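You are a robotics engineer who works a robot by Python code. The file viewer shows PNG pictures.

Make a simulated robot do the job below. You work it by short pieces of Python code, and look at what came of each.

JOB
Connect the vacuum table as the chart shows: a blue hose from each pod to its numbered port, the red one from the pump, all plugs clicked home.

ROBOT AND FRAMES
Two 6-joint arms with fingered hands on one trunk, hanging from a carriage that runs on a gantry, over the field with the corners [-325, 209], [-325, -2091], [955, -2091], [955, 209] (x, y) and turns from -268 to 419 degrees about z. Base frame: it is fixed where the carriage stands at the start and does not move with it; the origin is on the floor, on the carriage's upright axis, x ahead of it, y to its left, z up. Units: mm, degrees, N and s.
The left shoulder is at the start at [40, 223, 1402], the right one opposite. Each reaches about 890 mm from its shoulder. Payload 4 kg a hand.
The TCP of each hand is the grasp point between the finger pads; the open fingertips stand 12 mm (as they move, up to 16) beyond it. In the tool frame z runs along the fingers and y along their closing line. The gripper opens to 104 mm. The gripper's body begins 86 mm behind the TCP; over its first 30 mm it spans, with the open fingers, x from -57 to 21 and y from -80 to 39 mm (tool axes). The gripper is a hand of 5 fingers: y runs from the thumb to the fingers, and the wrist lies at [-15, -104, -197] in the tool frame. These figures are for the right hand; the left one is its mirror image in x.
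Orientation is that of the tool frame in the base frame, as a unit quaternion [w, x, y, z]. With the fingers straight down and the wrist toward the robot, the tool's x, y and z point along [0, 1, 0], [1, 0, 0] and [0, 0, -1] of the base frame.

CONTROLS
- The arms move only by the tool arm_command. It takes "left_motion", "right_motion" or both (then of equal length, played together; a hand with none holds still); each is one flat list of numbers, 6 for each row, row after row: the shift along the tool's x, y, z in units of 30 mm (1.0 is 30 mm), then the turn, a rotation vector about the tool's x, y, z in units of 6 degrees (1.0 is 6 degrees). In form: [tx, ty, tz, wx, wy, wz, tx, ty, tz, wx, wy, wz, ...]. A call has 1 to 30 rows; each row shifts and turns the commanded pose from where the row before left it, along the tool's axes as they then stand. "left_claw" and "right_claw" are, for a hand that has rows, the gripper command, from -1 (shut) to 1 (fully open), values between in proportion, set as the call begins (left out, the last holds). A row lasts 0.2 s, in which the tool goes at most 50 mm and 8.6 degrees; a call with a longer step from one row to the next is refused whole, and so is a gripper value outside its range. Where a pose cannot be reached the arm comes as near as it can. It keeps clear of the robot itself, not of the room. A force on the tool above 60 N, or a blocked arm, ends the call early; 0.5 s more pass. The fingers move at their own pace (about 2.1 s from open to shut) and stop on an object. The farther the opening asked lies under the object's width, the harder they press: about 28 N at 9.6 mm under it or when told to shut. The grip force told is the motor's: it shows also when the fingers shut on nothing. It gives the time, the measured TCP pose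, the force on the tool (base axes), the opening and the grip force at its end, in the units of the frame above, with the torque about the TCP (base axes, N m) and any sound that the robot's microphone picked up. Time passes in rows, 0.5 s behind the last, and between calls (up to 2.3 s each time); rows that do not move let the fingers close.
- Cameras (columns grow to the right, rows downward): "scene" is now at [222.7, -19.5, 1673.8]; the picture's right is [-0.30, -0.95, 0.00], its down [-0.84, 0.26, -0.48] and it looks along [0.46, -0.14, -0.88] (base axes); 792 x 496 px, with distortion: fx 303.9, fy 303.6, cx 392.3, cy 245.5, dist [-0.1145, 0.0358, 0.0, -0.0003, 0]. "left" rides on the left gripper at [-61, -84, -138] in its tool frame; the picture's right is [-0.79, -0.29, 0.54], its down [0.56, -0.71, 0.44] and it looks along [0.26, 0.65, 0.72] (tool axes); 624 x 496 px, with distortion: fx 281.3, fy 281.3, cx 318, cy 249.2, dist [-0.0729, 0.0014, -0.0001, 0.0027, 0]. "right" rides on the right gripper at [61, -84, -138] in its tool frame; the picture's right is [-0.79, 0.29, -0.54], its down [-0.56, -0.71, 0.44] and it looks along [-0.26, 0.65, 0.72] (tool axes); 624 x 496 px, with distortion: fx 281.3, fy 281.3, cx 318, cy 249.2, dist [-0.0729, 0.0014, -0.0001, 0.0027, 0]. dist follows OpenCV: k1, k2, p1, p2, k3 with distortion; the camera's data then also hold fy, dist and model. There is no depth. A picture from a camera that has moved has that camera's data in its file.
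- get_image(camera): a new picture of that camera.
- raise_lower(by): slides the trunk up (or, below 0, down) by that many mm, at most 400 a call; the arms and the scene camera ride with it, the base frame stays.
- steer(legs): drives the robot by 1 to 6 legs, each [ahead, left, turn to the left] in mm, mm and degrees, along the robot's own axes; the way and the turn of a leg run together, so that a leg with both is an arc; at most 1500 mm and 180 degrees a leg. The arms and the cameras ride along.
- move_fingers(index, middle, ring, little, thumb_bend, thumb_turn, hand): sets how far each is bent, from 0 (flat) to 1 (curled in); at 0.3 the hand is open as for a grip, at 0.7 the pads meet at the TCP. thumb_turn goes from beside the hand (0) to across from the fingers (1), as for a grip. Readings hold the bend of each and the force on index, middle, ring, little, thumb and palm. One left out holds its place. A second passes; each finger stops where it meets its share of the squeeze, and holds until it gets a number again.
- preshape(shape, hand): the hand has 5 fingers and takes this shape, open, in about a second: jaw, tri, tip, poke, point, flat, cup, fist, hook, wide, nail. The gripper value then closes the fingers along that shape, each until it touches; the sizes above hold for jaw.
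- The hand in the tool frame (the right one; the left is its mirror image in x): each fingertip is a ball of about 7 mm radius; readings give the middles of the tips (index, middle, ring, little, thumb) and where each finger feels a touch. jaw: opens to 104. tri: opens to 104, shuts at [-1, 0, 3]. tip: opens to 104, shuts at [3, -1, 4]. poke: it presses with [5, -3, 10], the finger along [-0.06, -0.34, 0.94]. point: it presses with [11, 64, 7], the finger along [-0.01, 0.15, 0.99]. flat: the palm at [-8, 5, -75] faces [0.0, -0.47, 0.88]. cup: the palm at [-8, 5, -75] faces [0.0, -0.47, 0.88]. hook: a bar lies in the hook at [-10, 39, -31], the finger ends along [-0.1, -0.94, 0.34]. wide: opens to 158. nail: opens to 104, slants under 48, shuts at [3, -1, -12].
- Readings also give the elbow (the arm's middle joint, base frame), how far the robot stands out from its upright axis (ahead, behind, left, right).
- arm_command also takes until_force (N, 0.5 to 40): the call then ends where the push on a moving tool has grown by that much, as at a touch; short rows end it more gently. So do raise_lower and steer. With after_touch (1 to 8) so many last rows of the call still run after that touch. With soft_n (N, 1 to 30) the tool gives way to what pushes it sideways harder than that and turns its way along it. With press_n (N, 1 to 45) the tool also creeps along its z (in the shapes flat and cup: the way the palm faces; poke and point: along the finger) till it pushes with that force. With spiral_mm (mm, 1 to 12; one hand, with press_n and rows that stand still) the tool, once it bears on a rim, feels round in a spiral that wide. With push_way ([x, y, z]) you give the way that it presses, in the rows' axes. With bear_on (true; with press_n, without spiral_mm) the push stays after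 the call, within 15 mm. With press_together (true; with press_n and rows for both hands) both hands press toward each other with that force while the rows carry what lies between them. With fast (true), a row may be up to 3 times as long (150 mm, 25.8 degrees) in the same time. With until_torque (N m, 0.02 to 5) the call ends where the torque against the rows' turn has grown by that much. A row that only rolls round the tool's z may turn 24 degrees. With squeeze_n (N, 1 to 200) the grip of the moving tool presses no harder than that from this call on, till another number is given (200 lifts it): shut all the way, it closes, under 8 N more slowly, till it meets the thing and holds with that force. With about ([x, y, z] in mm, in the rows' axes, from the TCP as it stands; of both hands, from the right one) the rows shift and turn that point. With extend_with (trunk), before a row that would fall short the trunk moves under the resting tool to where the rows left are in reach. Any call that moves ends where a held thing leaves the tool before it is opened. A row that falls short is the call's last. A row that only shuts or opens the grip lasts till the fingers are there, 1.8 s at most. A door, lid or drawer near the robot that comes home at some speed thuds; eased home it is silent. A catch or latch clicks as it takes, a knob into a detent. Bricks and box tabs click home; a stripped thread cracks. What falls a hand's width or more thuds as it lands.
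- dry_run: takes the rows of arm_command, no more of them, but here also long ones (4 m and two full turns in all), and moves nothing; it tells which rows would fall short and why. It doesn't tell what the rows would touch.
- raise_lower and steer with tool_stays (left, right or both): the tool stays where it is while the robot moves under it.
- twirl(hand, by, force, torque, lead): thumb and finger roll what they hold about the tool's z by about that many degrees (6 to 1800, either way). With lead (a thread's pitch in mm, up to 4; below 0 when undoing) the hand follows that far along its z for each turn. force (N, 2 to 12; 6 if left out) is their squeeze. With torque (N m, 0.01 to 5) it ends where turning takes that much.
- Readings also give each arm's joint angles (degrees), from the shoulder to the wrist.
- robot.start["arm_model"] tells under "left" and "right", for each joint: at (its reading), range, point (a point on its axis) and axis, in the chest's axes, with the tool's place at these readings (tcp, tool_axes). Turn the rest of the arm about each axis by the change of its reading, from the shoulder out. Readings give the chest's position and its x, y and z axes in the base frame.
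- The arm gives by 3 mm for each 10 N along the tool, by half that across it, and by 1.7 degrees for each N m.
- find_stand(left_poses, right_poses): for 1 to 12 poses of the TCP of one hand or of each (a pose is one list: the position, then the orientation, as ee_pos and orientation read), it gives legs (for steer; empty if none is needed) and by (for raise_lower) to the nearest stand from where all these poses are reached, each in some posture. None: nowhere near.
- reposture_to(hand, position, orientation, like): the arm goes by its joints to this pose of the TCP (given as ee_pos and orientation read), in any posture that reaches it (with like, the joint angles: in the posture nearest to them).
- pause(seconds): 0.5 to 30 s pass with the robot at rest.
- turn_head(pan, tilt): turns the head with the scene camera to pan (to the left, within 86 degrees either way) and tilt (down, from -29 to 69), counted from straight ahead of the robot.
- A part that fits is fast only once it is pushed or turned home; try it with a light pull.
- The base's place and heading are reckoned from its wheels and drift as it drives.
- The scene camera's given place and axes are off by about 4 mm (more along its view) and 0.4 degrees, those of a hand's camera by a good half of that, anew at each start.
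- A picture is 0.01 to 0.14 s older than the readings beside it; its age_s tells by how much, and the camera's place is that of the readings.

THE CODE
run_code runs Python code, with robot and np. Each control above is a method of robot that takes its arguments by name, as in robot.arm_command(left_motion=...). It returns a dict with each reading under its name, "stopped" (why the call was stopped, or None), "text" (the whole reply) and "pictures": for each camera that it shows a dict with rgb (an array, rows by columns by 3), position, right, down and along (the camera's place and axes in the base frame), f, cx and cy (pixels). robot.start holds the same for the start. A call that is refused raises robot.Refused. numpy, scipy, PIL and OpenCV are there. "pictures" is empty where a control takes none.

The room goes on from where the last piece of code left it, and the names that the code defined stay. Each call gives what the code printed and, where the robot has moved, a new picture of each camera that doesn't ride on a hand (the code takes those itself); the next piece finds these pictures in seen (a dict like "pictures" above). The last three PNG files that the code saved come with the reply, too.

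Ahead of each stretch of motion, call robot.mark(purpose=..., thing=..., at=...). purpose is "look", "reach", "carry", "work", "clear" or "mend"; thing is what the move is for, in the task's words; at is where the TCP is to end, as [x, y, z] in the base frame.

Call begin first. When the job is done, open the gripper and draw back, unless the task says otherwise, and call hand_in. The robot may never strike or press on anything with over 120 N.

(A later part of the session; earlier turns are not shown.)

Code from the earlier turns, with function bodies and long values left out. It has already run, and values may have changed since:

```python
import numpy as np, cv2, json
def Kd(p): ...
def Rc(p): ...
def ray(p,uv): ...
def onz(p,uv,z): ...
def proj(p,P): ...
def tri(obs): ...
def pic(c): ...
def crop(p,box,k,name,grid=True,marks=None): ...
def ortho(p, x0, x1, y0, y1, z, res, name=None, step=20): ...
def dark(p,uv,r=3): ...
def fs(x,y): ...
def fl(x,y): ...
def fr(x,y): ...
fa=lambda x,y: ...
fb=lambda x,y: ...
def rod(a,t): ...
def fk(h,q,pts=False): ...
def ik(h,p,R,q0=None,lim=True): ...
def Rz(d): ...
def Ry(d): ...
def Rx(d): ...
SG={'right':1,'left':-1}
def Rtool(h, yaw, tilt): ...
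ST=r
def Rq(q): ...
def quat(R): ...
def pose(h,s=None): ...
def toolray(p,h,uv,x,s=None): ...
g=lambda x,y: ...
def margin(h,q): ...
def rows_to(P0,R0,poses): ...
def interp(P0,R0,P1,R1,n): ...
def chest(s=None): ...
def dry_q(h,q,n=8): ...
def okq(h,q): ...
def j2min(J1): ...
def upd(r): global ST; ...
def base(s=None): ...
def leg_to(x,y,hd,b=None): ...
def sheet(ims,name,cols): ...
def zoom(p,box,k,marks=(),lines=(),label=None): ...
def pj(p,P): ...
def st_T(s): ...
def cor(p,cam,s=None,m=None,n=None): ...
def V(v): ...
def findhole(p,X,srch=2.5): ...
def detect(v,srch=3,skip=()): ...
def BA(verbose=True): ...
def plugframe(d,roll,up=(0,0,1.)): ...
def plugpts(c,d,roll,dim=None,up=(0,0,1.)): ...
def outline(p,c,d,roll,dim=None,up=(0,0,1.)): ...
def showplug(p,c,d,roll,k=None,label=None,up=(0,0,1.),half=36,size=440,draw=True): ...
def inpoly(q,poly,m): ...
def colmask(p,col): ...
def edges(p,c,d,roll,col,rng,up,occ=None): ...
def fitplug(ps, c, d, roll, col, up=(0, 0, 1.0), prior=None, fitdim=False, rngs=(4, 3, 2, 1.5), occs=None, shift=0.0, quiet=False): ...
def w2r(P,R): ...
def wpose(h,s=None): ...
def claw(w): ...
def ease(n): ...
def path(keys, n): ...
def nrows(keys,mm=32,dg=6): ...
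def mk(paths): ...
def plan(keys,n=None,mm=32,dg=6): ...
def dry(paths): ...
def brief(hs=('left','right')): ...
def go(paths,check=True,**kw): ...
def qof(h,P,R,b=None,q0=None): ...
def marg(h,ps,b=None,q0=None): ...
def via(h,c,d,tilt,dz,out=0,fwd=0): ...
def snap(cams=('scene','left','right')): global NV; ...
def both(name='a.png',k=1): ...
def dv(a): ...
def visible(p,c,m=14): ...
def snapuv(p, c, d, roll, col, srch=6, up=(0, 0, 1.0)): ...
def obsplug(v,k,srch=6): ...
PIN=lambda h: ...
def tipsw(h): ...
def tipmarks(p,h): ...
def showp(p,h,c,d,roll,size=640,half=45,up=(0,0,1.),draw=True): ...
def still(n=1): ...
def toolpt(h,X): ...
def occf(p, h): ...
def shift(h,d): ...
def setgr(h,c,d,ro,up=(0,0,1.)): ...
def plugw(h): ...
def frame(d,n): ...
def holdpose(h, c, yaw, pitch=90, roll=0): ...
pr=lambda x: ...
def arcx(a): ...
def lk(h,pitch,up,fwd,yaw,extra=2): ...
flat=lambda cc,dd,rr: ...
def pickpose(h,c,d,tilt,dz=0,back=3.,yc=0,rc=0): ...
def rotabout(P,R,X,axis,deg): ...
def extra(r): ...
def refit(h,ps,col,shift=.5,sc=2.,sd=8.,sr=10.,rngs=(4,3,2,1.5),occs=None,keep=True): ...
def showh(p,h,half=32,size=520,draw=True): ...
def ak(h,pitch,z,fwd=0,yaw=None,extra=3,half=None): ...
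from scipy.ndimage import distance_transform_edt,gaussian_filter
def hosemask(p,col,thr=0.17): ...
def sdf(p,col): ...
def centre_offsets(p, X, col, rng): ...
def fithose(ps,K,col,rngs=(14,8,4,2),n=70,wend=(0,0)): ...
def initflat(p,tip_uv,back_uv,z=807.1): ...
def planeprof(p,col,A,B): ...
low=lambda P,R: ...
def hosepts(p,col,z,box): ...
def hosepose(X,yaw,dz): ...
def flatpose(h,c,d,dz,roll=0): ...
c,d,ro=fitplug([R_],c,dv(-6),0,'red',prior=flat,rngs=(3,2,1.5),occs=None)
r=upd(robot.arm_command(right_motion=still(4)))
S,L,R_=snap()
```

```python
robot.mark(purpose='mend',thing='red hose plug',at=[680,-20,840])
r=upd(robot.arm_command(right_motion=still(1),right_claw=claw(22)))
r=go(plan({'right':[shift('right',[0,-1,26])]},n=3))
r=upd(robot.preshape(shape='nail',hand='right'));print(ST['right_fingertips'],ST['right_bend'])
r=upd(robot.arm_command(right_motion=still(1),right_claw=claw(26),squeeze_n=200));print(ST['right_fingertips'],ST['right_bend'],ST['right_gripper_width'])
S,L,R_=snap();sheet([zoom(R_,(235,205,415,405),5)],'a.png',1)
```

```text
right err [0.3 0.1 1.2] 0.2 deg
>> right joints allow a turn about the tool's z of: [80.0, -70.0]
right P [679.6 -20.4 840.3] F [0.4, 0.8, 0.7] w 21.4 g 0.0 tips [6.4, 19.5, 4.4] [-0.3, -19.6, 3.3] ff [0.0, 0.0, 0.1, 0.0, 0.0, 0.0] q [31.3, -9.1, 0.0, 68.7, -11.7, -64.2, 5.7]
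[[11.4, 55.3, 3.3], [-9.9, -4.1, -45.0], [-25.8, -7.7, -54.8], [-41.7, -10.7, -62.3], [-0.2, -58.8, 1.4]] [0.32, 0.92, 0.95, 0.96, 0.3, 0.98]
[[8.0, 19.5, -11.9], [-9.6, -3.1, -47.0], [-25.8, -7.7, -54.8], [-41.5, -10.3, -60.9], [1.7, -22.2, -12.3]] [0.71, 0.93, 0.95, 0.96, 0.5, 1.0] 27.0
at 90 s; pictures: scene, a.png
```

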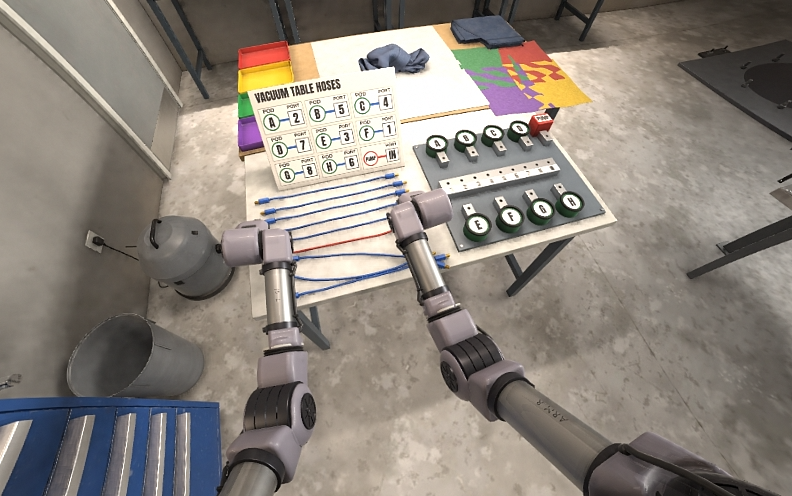

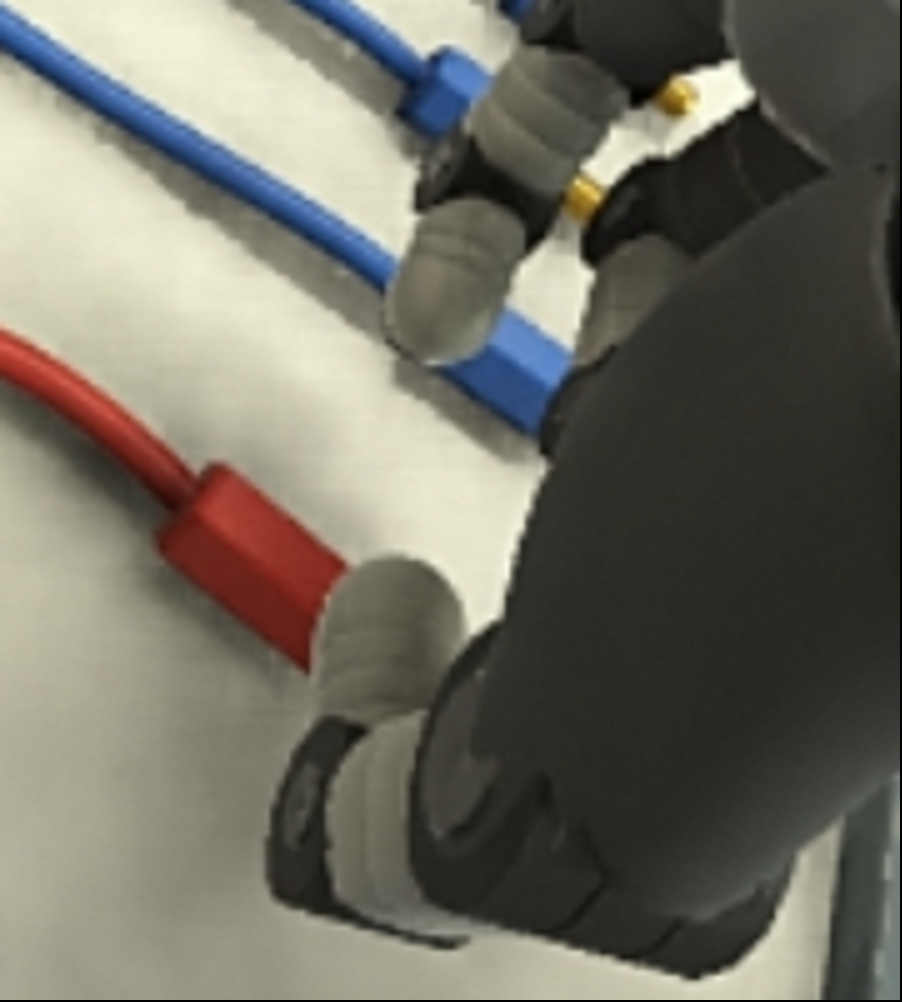

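```python
c,d,ro=fitplug([R_],[681,-21,807.1],dv(-6),0,'red',prior=flat,rngs=(5,3,2,1.5))
def nailpose(h,c,d,dz,yc=5):
    yaw=np.degrees(np.arctan2(d[1],d[0]))+SG[h]*(90-yc)
    R=Rtool(h,yaw,0);P=np.array([c[0],c[1],0.])-R@np.array([SG[h]*4,-1.2,0]);P[2]=795.5+dz;return P,R
P,R=nailpose('right',c,d,0,-5);print((P+R@[6.5,13,-12]),(P+R@[1.5,-14,-12]))
P,R=nailpose('right',c,d,0,5);print((P+R@[6.5,13,-12]),(P+R@[1.5,-14,-12]))
robot.mark(purpose='reach',thing='red hose plug',at=[684,-21,796])
r=go(plan({'right':[nailpose('right',c,d,20),nailpose('right',c,d,4)]},n=5),until_force=4)
if r:
    r=upd(robot.arm_command(right_motion=still(3),press_n=3));brief(['right']);print(extra(r),ST.get('right_touch'),tipsw('right'))
S,L,R_=snap();sheet([zoom(R_,(235,205,415,405),5)],'a.png',1)
```

```text
c [679.34 -21.33 807.23] d [ 0.99 -0.15 -0.  ] roll 3 n [52] sd [0.2 0.3 0.7 0.4 0.6 0.8] rms 0.42 
[677.81  -6.99 807.5 ] [680.98 -34.27 807.5 ]
[680.32  -6.94 807.5 ] [678.7  -34.36 807.5 ]
right err [-0.2  0.1 -1.6] 0.5 deg
>> right joints allow a turn about the tool's z of: [60.0, -80.0]
right P [683.3 -21.1 797.9] F [-0.7, 0.1, 0.3] w 26.4 g 0.0 tips [8.0, 19.5, -11.9] [1.7, -22.2, -12.3] ff [0.1, 0.1, 0.0, 0.0, 0.0, 0.0] q [31.0, -10.3, 0.0, 58.9, -23.5, -56.5, 24.7]
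right P [683.  -22.5 795.5] F [0.2, -0.5, 2.0] w 26.7 g 0.0 tips [8.0, 19.5, -11.9] [0.9, -21.2, -12.9] ff [0.8, 0.0, 0.0, 0.1, 1.4, 0.0] q [30.9, -10.3, 0.0, 58.5, -23.5, -56.0, 24.9]
[] [[9.5, 15.6, -5.0], None, None, None, [5.3, -17.1, -5.3]] (array([679.87,  -1.51, 807.23]), array([677.02, -42.71, 808.56]))
at 94 s; pictures: scene, a.png
```

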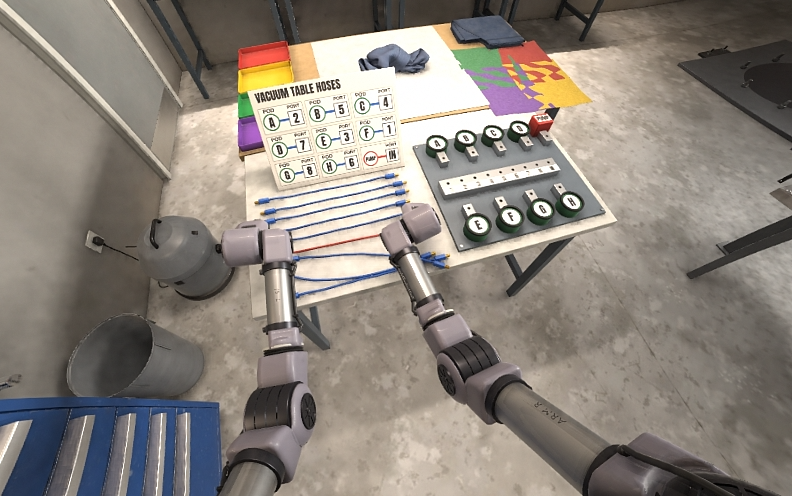

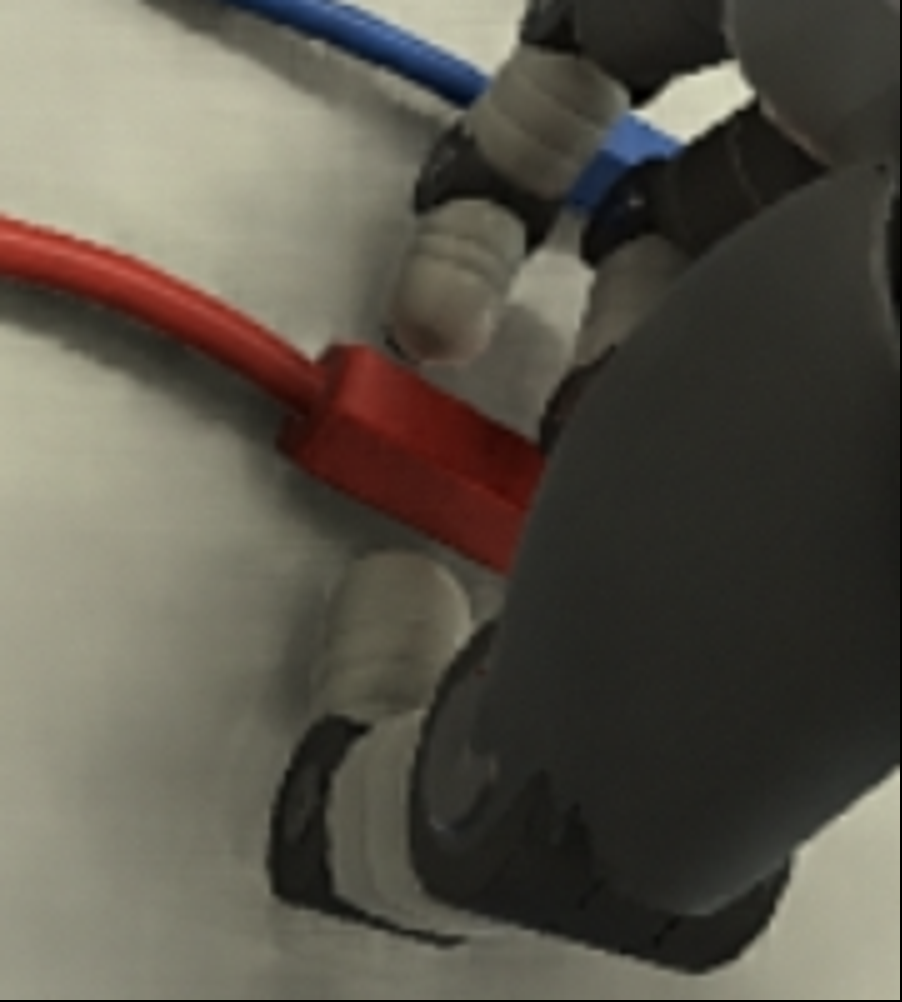

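```python
r=upd(robot.arm_command(right_motion=still(4),right_claw=-1,squeeze_n=7,press_n=3));brief(['right']);print(extra(r),ST.get('right_touch'),ST['right_fingertips'],ST['time_s'])
S,L,R_=snap();sheet([zoom(R_,(235,205,415,405),5)],'a.png',1)
```

```text
right P [684.  -21.9 793.9] F [-0.4, 0.3, 1.4] w 14.2 g 7.5 tips [7.5, 11.4, -12.6] [1.4, -14.9, -13.6] ff [4.7, 0.0, 0.0, 0.0, 4.8, 0.1] q [31.0, -10.2, 0.0, 58.2, -23.6, -55.8, 25.0]
[] [[5.7, 6.5, -14.0], None, None, None, [2.2, -9.8, -12.0]] [[7.5, 11.4, -12.6], [-9.9, -2.9, -51.6], [-26.2, -6.4, -59.3], [-41.8, -10.3, -65.1], [1.4, -14.9, -13.6]] 97.5
at 98 s; pictures: scene, a.png
```

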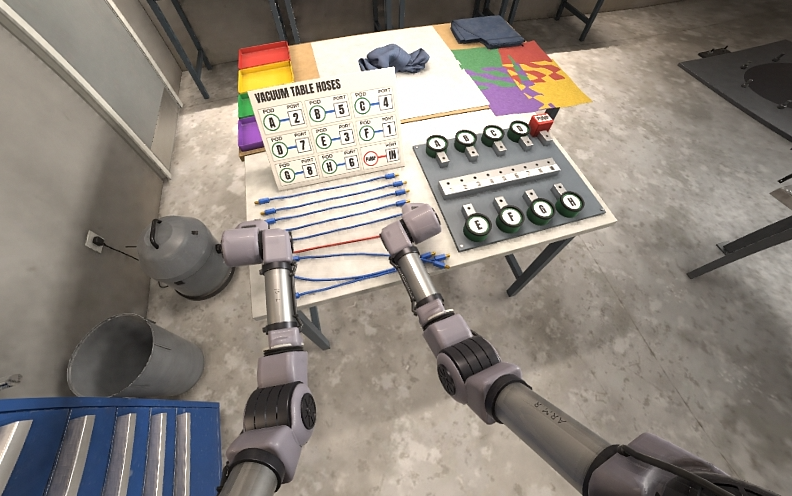

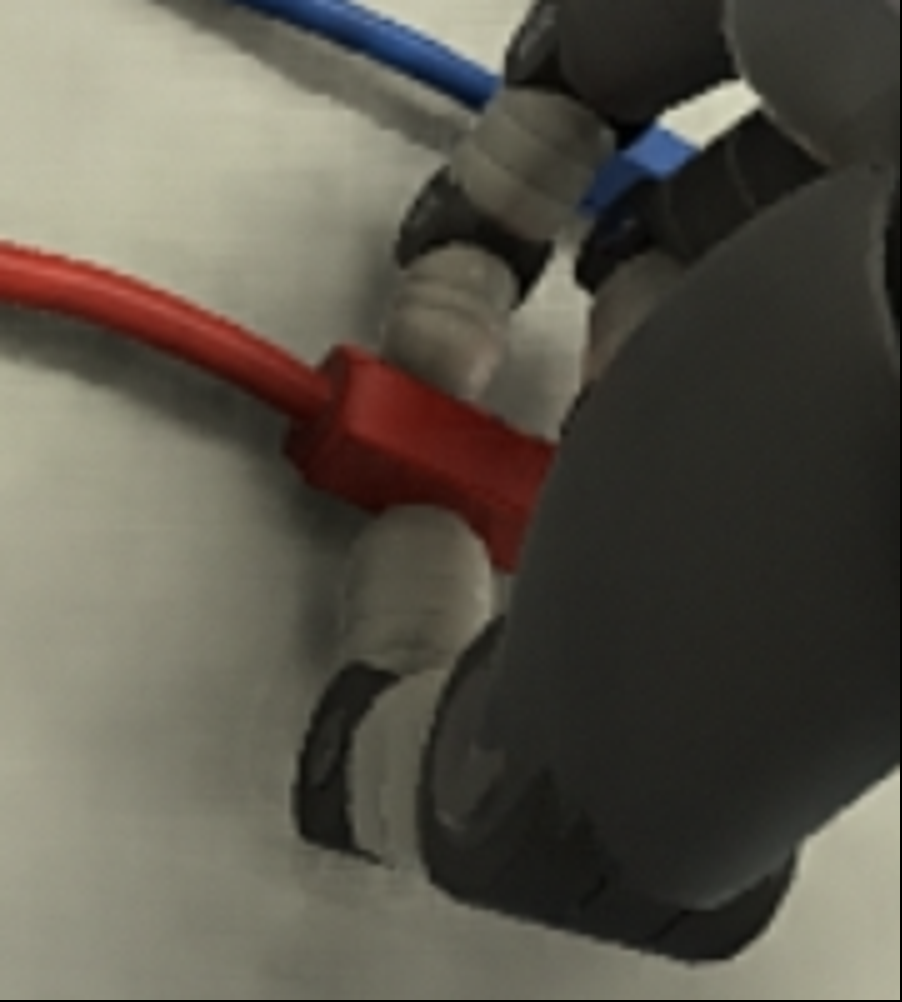

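```python
NP=lambda h:np.array([SG[h]*4,-1.5,-13])
def apose(X,yaw,tilt,h='right'):
    R=Rtool(h,yaw,tilt);return np.array(X,float)-R@NP(h),R
robot.mark(purpose='carry',thing='red hose',at=[664,-8,888])
pp=plan({'right':[shift('right',[-1,0,18]),apose([660,-8,900],84,-14)]},n=9);print(marg('right',pp['right']))
r=go(pp,squeeze_n=11)
print(ST.get('right_touch'),ST['right_fingertips'])
S,L,R_=snap();sheet([zoom(R_,(215,205,415,405),5)],'a.png',1)
```

```text
[(5.1, 59, -56, 0.0), (4.8, 61, -58, 0.0), (4.3, 62, -60, 0.0), (3.6, 63, -62, 0.0), (2.9, 64, -63, 0.0), (2.3, 64, -65, 0.0), (1.9, 63, -66, 0.0), (1.6, 63, -66, 0.0), (1.4, 62, -67, 0.0)]
right err [ 0.1 -0.7 -0.2] 0.2 deg
>> right joints allow a turn about the tool's z of: [60.0, -80.0]
right P [667.2  -7.9 888.2] F [0.7, 0.3, 0.8] w 9.6 g 11.0 tips [7.9, 10.3, -12.0] [0.0, -15.0, -13.2] ff [8.8, 0.0, 0.1, 0.1, 8.8, 0.0] q [36.7, -16.0, 0.0, 62.4, -34.7, -66.9, 12.8]
[[5.5, 6.4, -13.9], None, None, None, [0.9, -9.7, -11.6]] [[7.9, 10.3, -12.0], [-10.3, -1.2, -58.3], [-27.0, -3.4, -65.8], [-43.3, -6.4, -70.2], [0.0, -15.0, -13.2]]
at 101 s; pictures: scene, a.png
```

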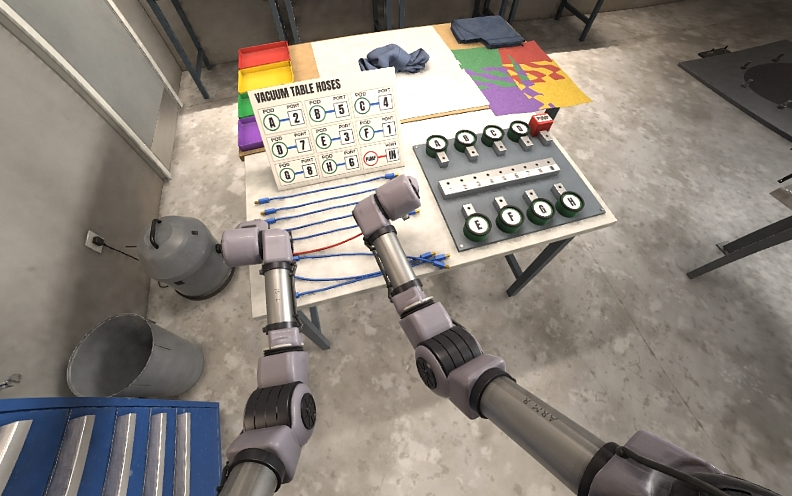

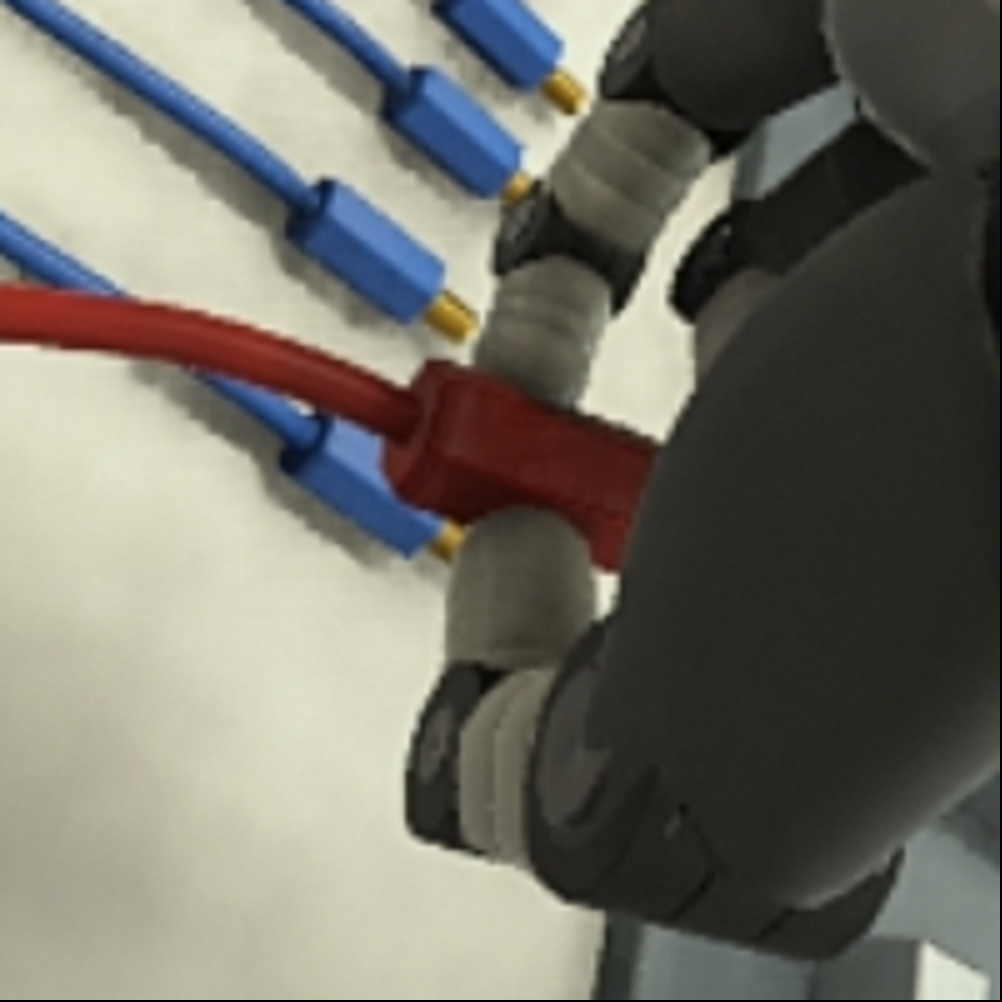

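```python
TP=lambda h:np.array([-SG[h]*1.5,-.5,3.5])   # middle of the three-finger grip
def bpose(X,yaw,tilt,h='left'):
    R=Rtool(h,yaw,tilt);return np.array(X,float)-R@TP(h),R
ks={'right':[apose([600,6,1030],98,-14),apose([535,16,1150],112,-14),apose([512,20,1215],120,-14)],
    'left':[bpose([330,-4,885],90,15),bpose([385,0,885],90,40)]}
pp=plan(ks,n=20)
for h in ks: print(marg(h,pp[h]))
robot.mark(purpose='carry',thing='red hose',at=[512,20,1203])
r=go(pp,left_claw=claw(40))
if r:
    print(ST.get('right_touch'),ST['right_fingertips'])
    S,L,R_=snap();both('a.png',1.2)
```

```text
[(1.2, 63, -68, 0.0), (0.9, 64, -69, 0.0), (0.6, 65, -70, 0.0), (0.3, 66, -71, 0.0), (-0.0, 67, -73, 0.0), (-0.4, 68, -74, 0.0), (-0.6, 68, -76, 0.0), (-0.8, 69, -78, 0.0), (-1.0, 69, -80, 0.0), (-1.0, 69, -82, 0.0), (-1.7, 68, -83, 0.0), (-2.5, 67, -85, 0.0), (-3.0, 66, -86, 0.0), (-3.4, 65, -87, 0.0), (-3.6, 64, -89, 0.0), (-3.6, 63, -90, 0.0), (-3.6, 62, -91, 0.0), (-3.5, 60, -91, 0.0), (-3.3, 59, -92, 0.0), (-3.2, 59, -92, 0.0)]
[(5.5, 62, -60, 0.0), (5.7, 63, -61, 0.0), (6.0, 64, -62, 0.0), (6.4, 65, -64, 0.0), (6.8, 66, -65, 0.0), (7.3, 67, -66, 0.0), (7.8, 68, -67, 0.0), (8.4, 69, -68, 0.0), (9.0, 69, -68, 0.0), (9.5, 69, -68, 0.0), (10.1, 69, -68, 0.0), (10.6, 69, -68, 0.0), (11.1, 69, -67, 0.0), (11.5, 69, -66, 0.0), (11.9, 69, -66, 0.0), (12.2, 68, -65, 0.0), (12.4, 68, -64, 0.0), (12.6, 67, -64, 0.0), (12.8, 67, -63, 0.0), (12.9, 67, -63, 0.0)]
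NOT RUN ["right hand would fall short: row 7, 8, 9, 10, 11, 12, 13, 14 (row 7: the arm would meet the robot's body; short by 9.0 mm and 1.0 degrees; the last pose is in reach with the trunk moved by -100.0 mm; with extend_with the robot looks for a place from which the rows are in reach)"]
at 101 s; pictures: scene
```

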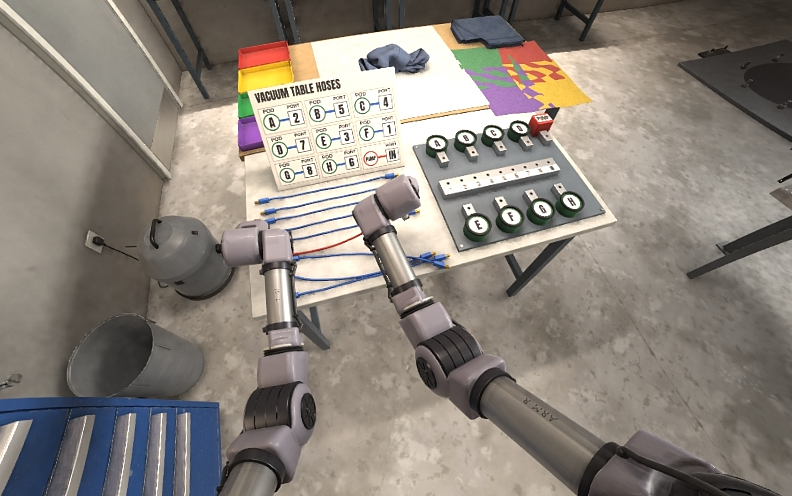

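```python
ks={'right':[apose([620,6,1030],98,-14),apose([575,16,1150],110,-14),apose([562,20,1215],116,-14)],
    'left':[bpose([345,-4,885],90,15),bpose([430,0,885],90,40)]}
pp=plan(ks,n=20)
for h in ks: print(marg(h,pp[h])[::3])
robot.mark(purpose='carry',thing='red hose',at=[562,20,1203])
r=go(pp,left_claw=claw(40))
if r:
    print(ST.get('right_touch'),ST['right_fingertips'])
    S,L,R_=snap();both('a.png',1.2)
```

```text
[(1.3, 63, -68, 0.0), (0.9, 66, -71, 0.0), (0.8, 70, -77, 0.0), (1.3, 71, -83, 0.0), (0.2, 69, -88, 0.0), (0.1, 67, -92, 0.0), (0.6, 64, -95, 0.0)]
[(5.5, 62, -60, 0.0), (6.1, 65, -63, 0.0), (7.0, 68, -67, 0.0), (7.8, 69, -68, 0.0), (8.2, 69, -66, 0.0), (8.0, 67, -64, 0.0), (7.8, 66, -61, 0.0)]
right err [-1.4  0.2 -0.8] 0.3 deg
left err [-0.5  1.1 -0.3] 0.2 deg
>> left joints allow a turn about the tool's z of: [50.0, -80.0]
>> right joints allow a turn about the tool's z of: [10.0, -50.0]
right P [ 566.2   24.7 1202.6] F [-1.1, 0.3, 0.2] w 9.2 g 10.8 tips [7.9, 10.3, -12.0] [0.6, -13.7, -12.4] ff [8.9, 0.0, 0.1, 0.0, 8.9, 0.0] q [69.3, -21.5, 0.0, 64.5, -14.3, -95.3, -18.3]
left P [428.4   1.6 888.3] F [-0.5, 0.3, -0.8] w 39.5 g 0.1 tips [-7.9, 26.9, 4.5] [-0.1, -28.3, 2.8] ff [0.1, 0.1, 0.0, 0.0, 0.0, 0.1] q [36.4, -9.4, 0.0, 65.7, 25.8, -61.4, 11.5]
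[[6.2, 6.3, -13.0], None, None, None, [0.9, -8.9, -11.5]] [[7.9, 10.3, -12.0], [-10.3, -1.2, -58.3], [-27.0, -3.4, -65.8], [-43.3, -6.4, -70.2], [0.6, -13.7, -12.4]]
at 106 s; pictures: scene, a.png
```

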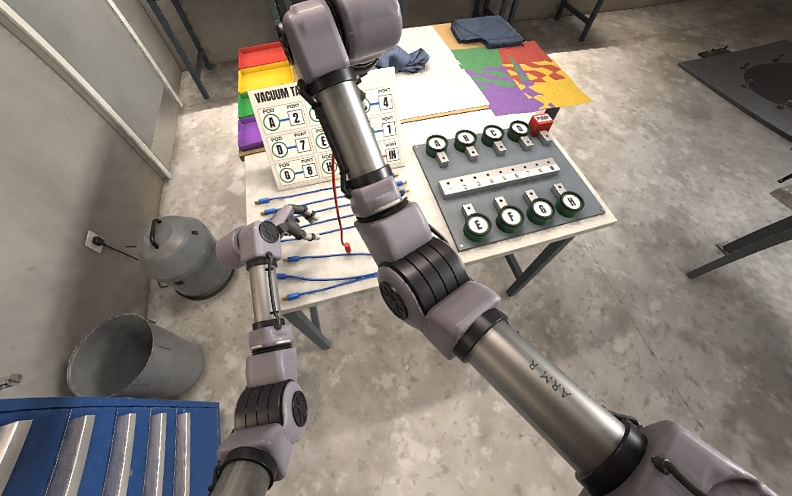

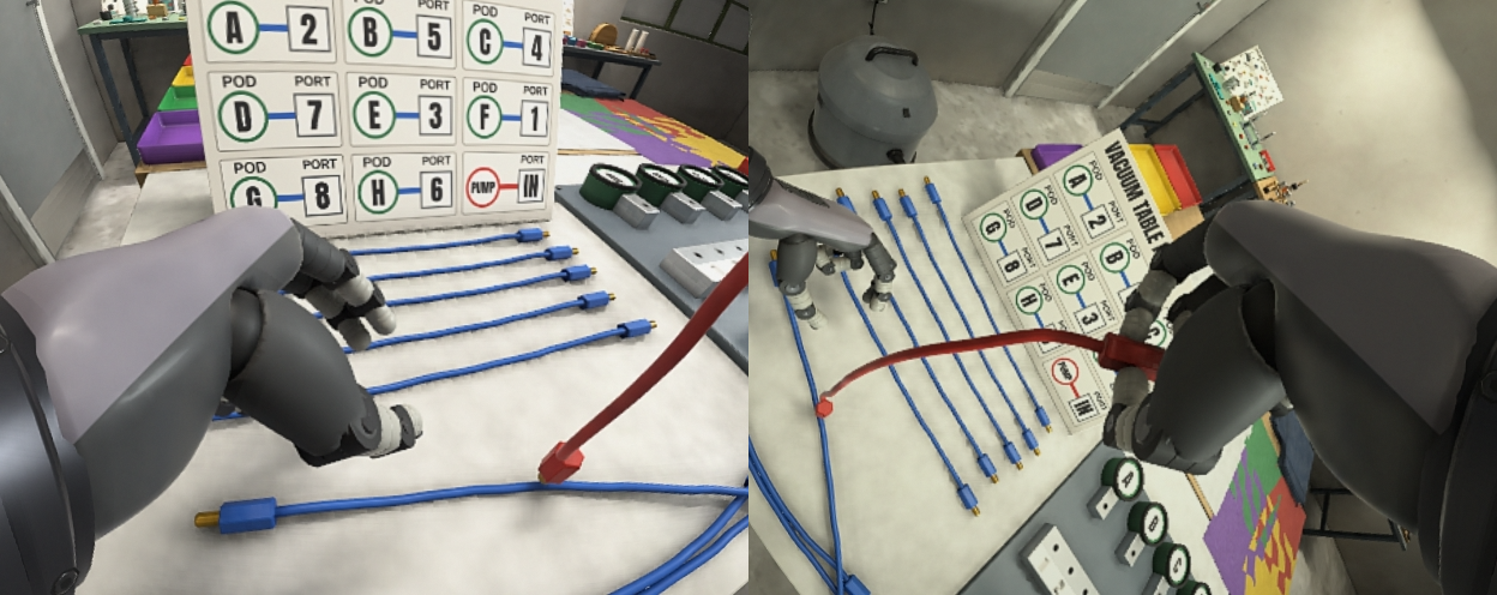

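```python
def blob(p,col,uv,r=14,thr=0.2):
    # thickest spot of that colour near uv
    m=hosemask(p,col,thr);d=gaussian_filter(distance_transform_edt(m),1.0);u,v=int(uv[0]),int(uv[1]);w=d[max(v-r,0):v+r,max(u-r,0):u+r];j,i=np.unravel_index(w.argmax(),w.shape);return (max(u-r,0)+i,max(v-r,0)+j)
def fitfree(ps,c,d,col,up=(1,0,0),rolls=(0,20,40),sd=15,shift=.7,rngs=(4,3,2,1.5),occs=None):
    best=None;d=np.array(d,float)/np.linalg.norm(d)
    for r0 in rolls:
        cc,dd,ro=fitplug(ps,c,d,r0,col,up=up,prior=lambda a,b,r:(b-d)/np.radians(sd),rngs=rngs,shift=shift,occs=occs,quiet=True)
        sc=0
        for i,p in enumerate(ps):
            b,pn=plugpts(cc,dd,ro,None,up);uv=pj(p,np.vstack([b,pn]));E=edges(p,cc,dd,ro,col,1.5,up,None if occs is None else occs[i])
            if not E: continue
            N=np.array([e[4] for e in E]);e=np.array([((uv[e[1]+12*e[0]]*(1-e[3])+uv[e[2]+12*e[0]]*e[3]-e[5])@e[4]) for e in E])
            e=e-N@np.linalg.lstsq(N,e,rcond=None)[0];sc+=np.exp(-(e/.4)**2).sum()
        if best is None or sc>best[0]: best=(sc,cc,dd,ro)
        print('  roll0',r0,'->',round(ro),cc.round(1),dd.round(2),round(sc,1))
    return best[1:]
S,L,R_=snap()
X,e=tri([(S,blob(S,'red',(347,248),8)),(L,blob(L,'red',(467,388),25)),(R_,blob(R_,'red',(64,340),14))]);print(X,e)
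c,d,ro=fitfree([L,R_,S],X,[0,0,-1],'red')
sheet([showplug(p,c,d,ro,up=(1,0,0),size=500,half=30) for p in(L,R_,S)],'a.png',3);both('b.png',1.2)
```

```text
[490.22 -49.42 866.73] [12.43, 7.24, 6.74]
  roll0 0 -> -1 [489.9 -42.9 862. ] [-0.05  0.02 -1.  ] 27.5
  roll0 20 -> 46 [488.  -41.4 832. ] [-0.08 -0.11 -0.99] 20.0
  roll0 40 -> 62 [488.5 -40.7 830.3] [-0.    0.01 -1.  ] 20.3
at 108 s; pictures: a.png, b.png
```

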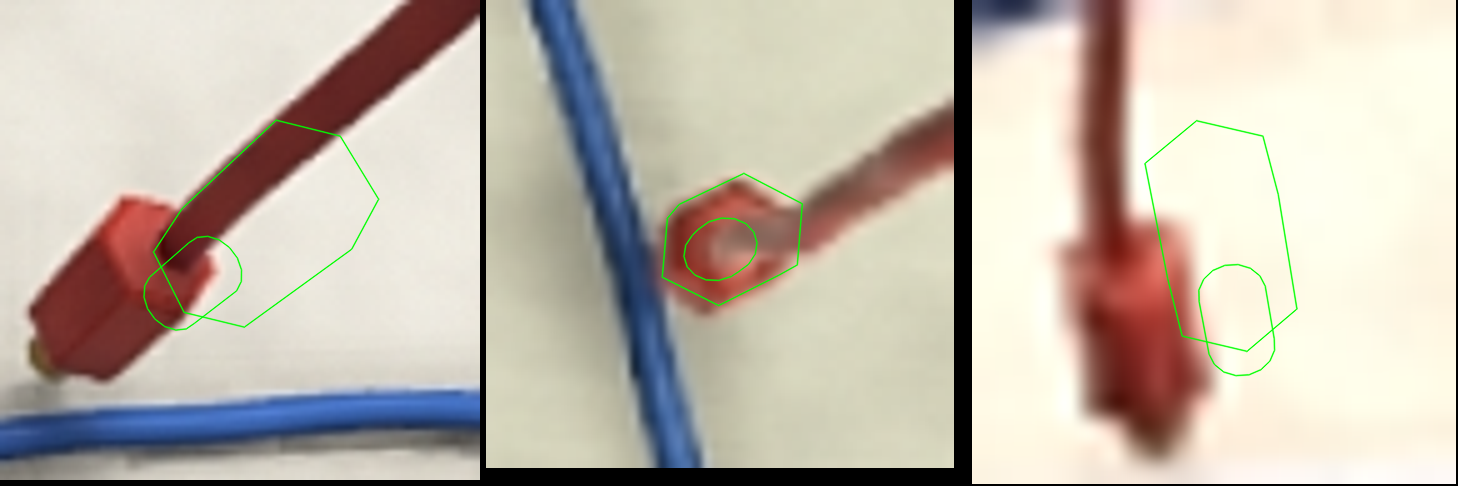

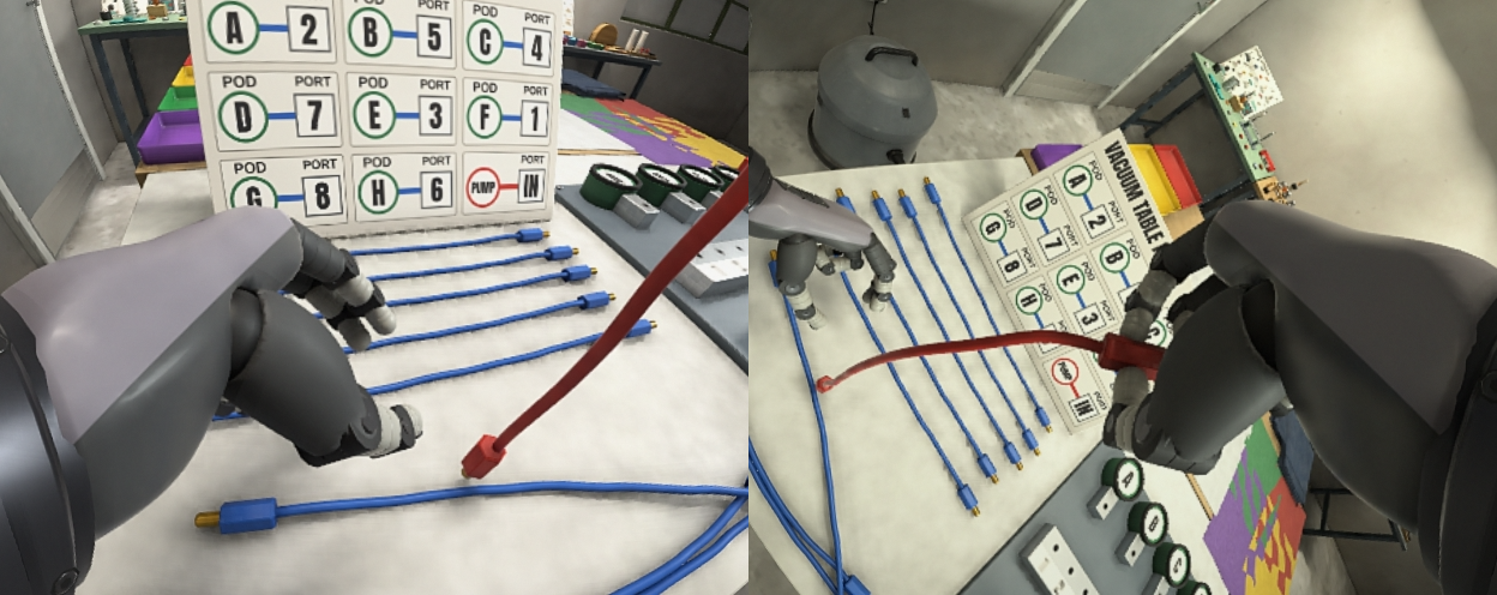

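```python
def findplug(ps,col,X0,r=30):
    # thickest spot near the expected place in each view
    obs=[]
    for p in ps:
        sc=p['f']/((X0-p['position'])@p['R'][:,2]);m=hosemask(p,col,0.2);d=gaussian_filter(distance_transform_edt(m),0.8)/sc
        u,v=pj(p,X0)[0];yy,xx=np.mgrid[:m.shape[0],:m.shape[1]];w=np.clip(d-4.2,0,None)*((xx-u)**2+(yy-v)**2<(r*sc)**2)
        if w.sum()>0: obs.append((p,((w*xx).sum()/w.sum(),(w*yy).sum()/w.sum())))
    return tri(obs)
S,L,R_=snap();print(findplug([L,R_,S],'red',np.array([495,-40,832.]),45))
for i in range(3):
    r=upd(robot.pause(seconds=0.5));S,L,R_=snap();print(r['time_s'],findplug([L,R_,S],'red',np.array([495,-40,832.]),45))
both('b.png',1.2)
```

```text
(array([503.38, -31.11, 833.69]), [0.83, 1.59, 1.15])
111.3 (array([502.71, -30.7 , 832.75]), [0.64, 0.64])
112.3 (array([507.16, -27.78, 829.76]), [1.32, 1.32])
113.3 (array([509.57, -30.74, 829.34]), [0.4, 0.4])
at 113 s; pictures: scene, b.png
```

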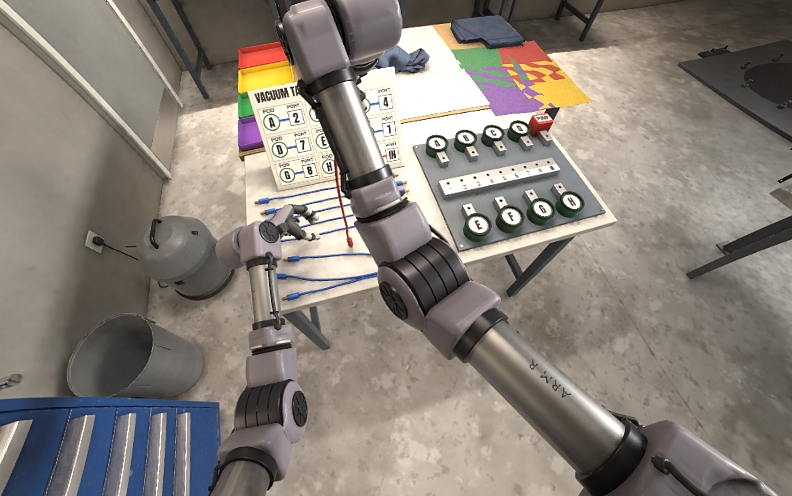

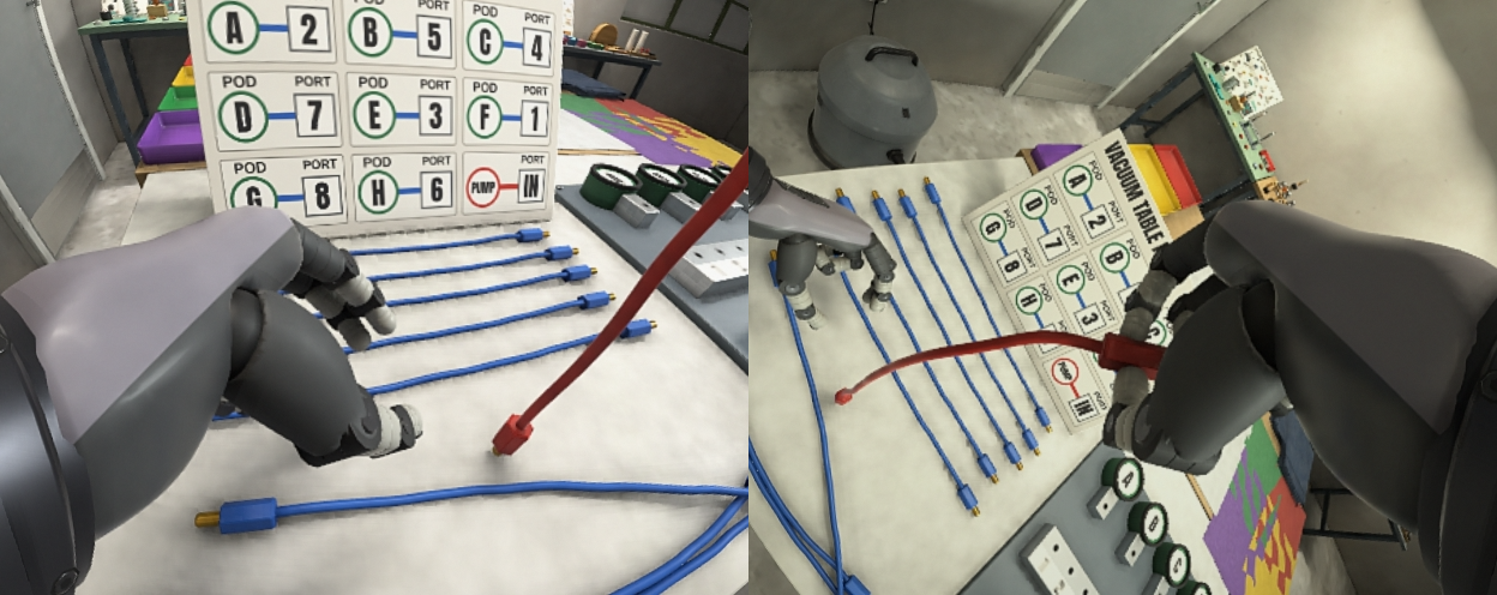

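```python
robot.mark(purpose='reach',thing='red hose plug',at=[462,-28,852])
pp=plan({'right':[shift('right',[0,0,-5])],'left':[bpose([468,-28,850],90,40)]},n=6)
r=go(pp)
r=upd(robot.pause(seconds=1))
S,L,R_=snap();X,e=findplug([L,R_,S],'red',np.array([508,-30,828.]),30);print(X,e)
c,d,ro=fitfree([L,R_,S],X,[0,0,-1],'red')
sheet([showplug(p,c,d,ro,up=(1,0,0),size=500,half=30) for p in(L,R_,S)],'a.png',3);both('b.png',1.2)
```

```text
right err [-0.2 -0.4  0.3] 0.0 deg
left err [-0.1  0.6  1.2] 0.4 deg
>> left joints allow a turn about the tool's z of: [50.0, 0.0]
>> right joints allow a turn about the tool's z of: [10.0, -50.0]
right P [ 565.8   24.2 1197.7] F [-1.0, -0.9, 0.2] w 9.4 g 10.8 tips [7.4, 10.1, -12.1] [0.6, -13.9, -12.6] ff [9.2, 0.0, 0.0, 0.0, 9.2, 0.0] q [68.6, -21.6, 0.0, 65.0, -14.5, -95.1, -18.4]
left P [466.8 -26.9 854.8] F [0.4, -0.7, -0.2] w 39.5 g 0.1 tips [-7.9, 26.9, 4.5] [-0.1, -28.3, 2.8] ff [0.0, 0.1, 0.0, 0.0, 0.0, 0.0] q [30.3, -14.1, 0.0, 68.3, 21.6, -57.6, 10.4]
[508.17 -33.21 827.02] [0.43, 0.43]
  roll0 0 -> -4 [507.5 -33.6 829.4] [ 0.05  0.04 -1.  ] 69.3
  roll0 20 -> -4 [507.5 -33.6 829.4] [ 0.05  0.04 -1.  ] 69.4
  roll0 40 -> 39 [506.8 -33.9 830.9] [ 0.04  0.05 -1.  ] 41.4
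at 116 s; pictures: scene, a.png, b.png
```

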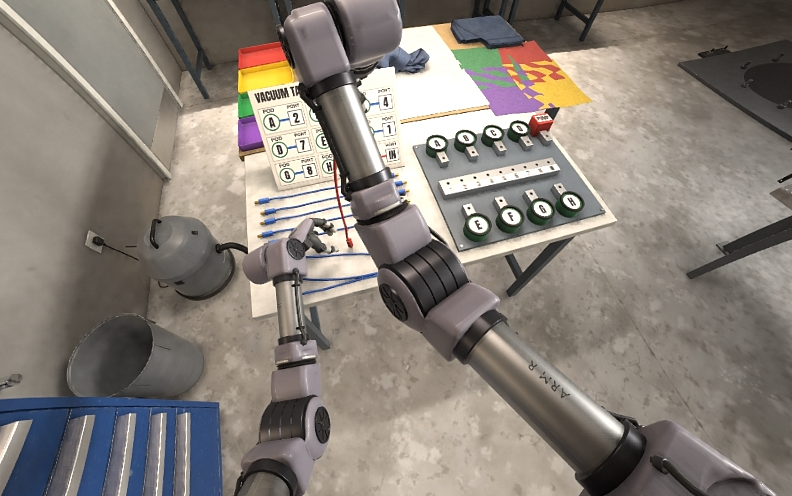

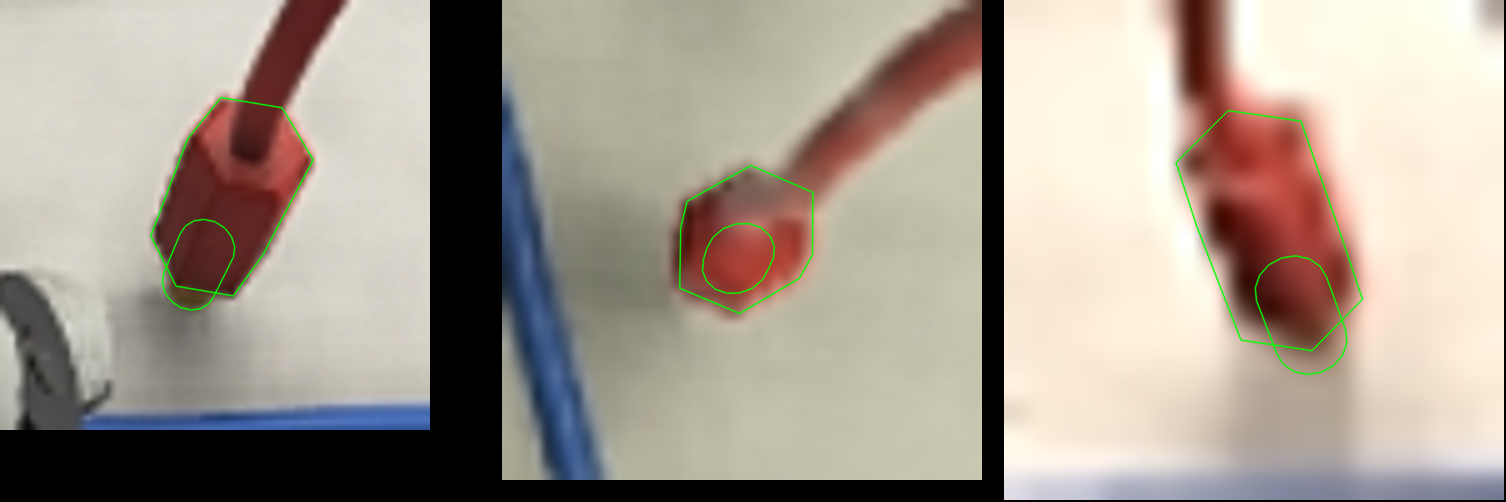

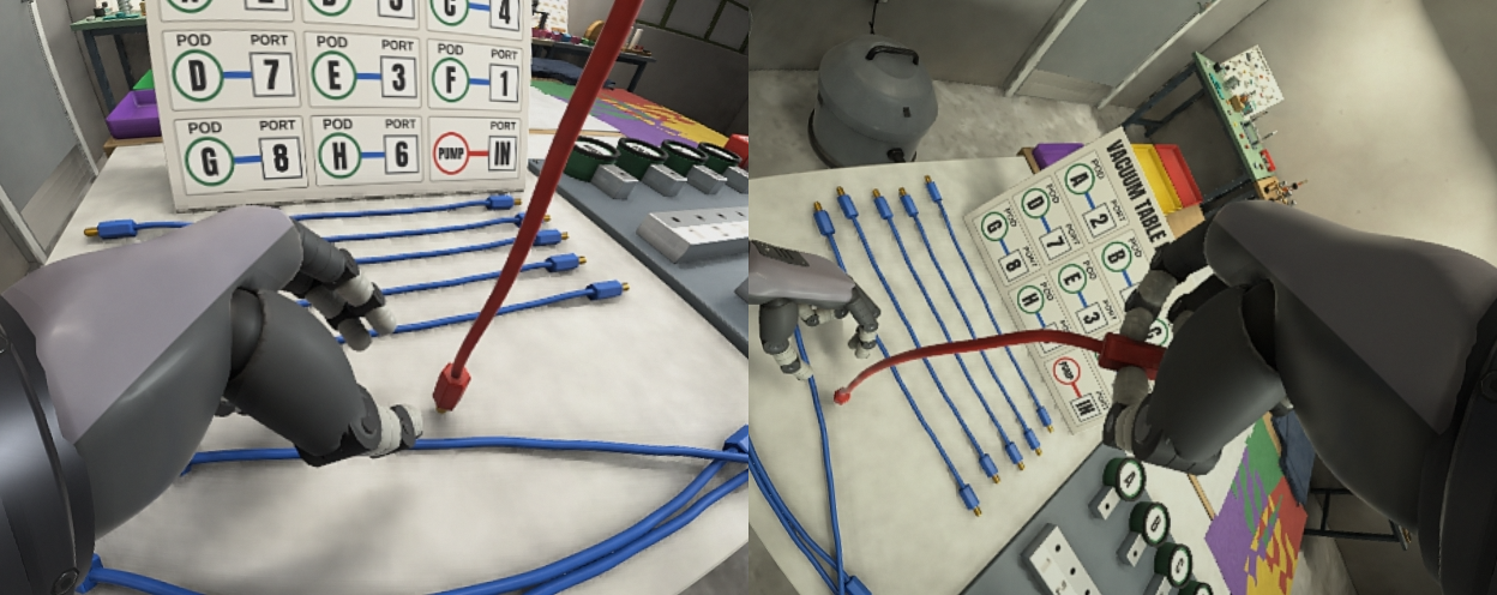

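```python
TP=lambda h:np.array([-SG[h]*1.7,-1,4.0])
def flats(d,ro,up):
    _,s,u=plugframe(d,ro,up);return [rod(d,60*k)@u for k in range(6)]
def azi(v): return float(np.degrees(np.arctan2(v[1],v[0])))
def grippose(h,c,d,n,a=42,back=1.5,off=0,rise=0):
    dt=np.array([-SG[h]*np.sin(np.radians(a)),0,np.cos(np.radians(a))])
    R=frame(d,n)@frame(dt,np.array([0,1.,0])).T
    e=R@np.array([SG[h]*np.cos(np.radians(a)),0,np.sin(np.radians(a))])
    return c-d*(back+rise)-R@TP(h)-e*off,R
F=flats(d,ro,(1,0,0));print([round(azi(n)) for n in F])
n=min(F,key=lambda n:abs(azi(n)-65));HP=(c,d,ro)
pp=plan({'left':[grippose('left',c,d,n,off=24,rise=8),grippose('left',c,d,n)]},n=8);print(marg('left',pp['left']))
robot.mark(purpose='reach',thing='red hose plug',at=list(map(float,pp['left'][-1][0].round())))
r=go(pp,left_claw=claw(32),squeeze_n=200)
S,L,R_=snap()
c2,d2,ro2=fitplug([L,R_],c,d,ro,'red',up=(1,0,0),prior=lambda a,b,r:np.r_[(a-c)/3,(b-d)/.05],shift=.7,rngs=(3,2,1.5))
print(toolpt('left',c2),wpose('left')[1].T@d2,ST['left_fingertips'])
sheet([showp(L,'left',c2,d2,ro2,up=(1,0,0)),showplug(R_,c2,d2,ro2,up=(1,0,0),size=640,half=60)],'a.png',2)
```

```text
[4, -56, -116, -176, 124, 64]
[(2.7, 66, -58, 0.0), (4.7, 63, -59, 0.0), (7.2, 58, -60, 0.0), (9.9, 51, -61, 0.0), (12.8, 41, -62, 0.0), (15.1, 19, -58, 1.0), (14.1, 19, -58, 0.7), (13.4, 11, -55, 0.0)]
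left err [ 0.3 -1.2 -2.2] 0.4 deg
>> left joints allow a turn about the tool's z of: [0.0, -70.0]
left P [506.7 -33.5 832.8] F [-0.2, 0.1, 0.1] w 31.9 g 0.0 tips [-8.7, 22.9, 3.3] [0.4, -24.1, 3.3] ff [0.1, 0.0, 0.0, 0.0, 0.0, 0.0] q [51.1, -9.3, 0.0, 28.9, 51.4, -59.6, -26.1]
c [506.69 -33.13 829.47] d [ 0.04  0.01 -1.  ] roll -2 n [53, 19] sd [0.5 0.5 0.8 0.4 0.4 0.8] rms 0.43 [-0.3 -0.2 -0.5  0.4]
[2.4  0.13 2.33] [ 0.67 -0.02  0.75] [[-8.7, 22.9, 3.3], [9.8, 22.6, 4.1], [27.2, -6.8, -56.1], [42.5, -10.0, -62.2], [0.4, -24.1, 3.3]]
at 118 s; pictures: scene, a.png
```

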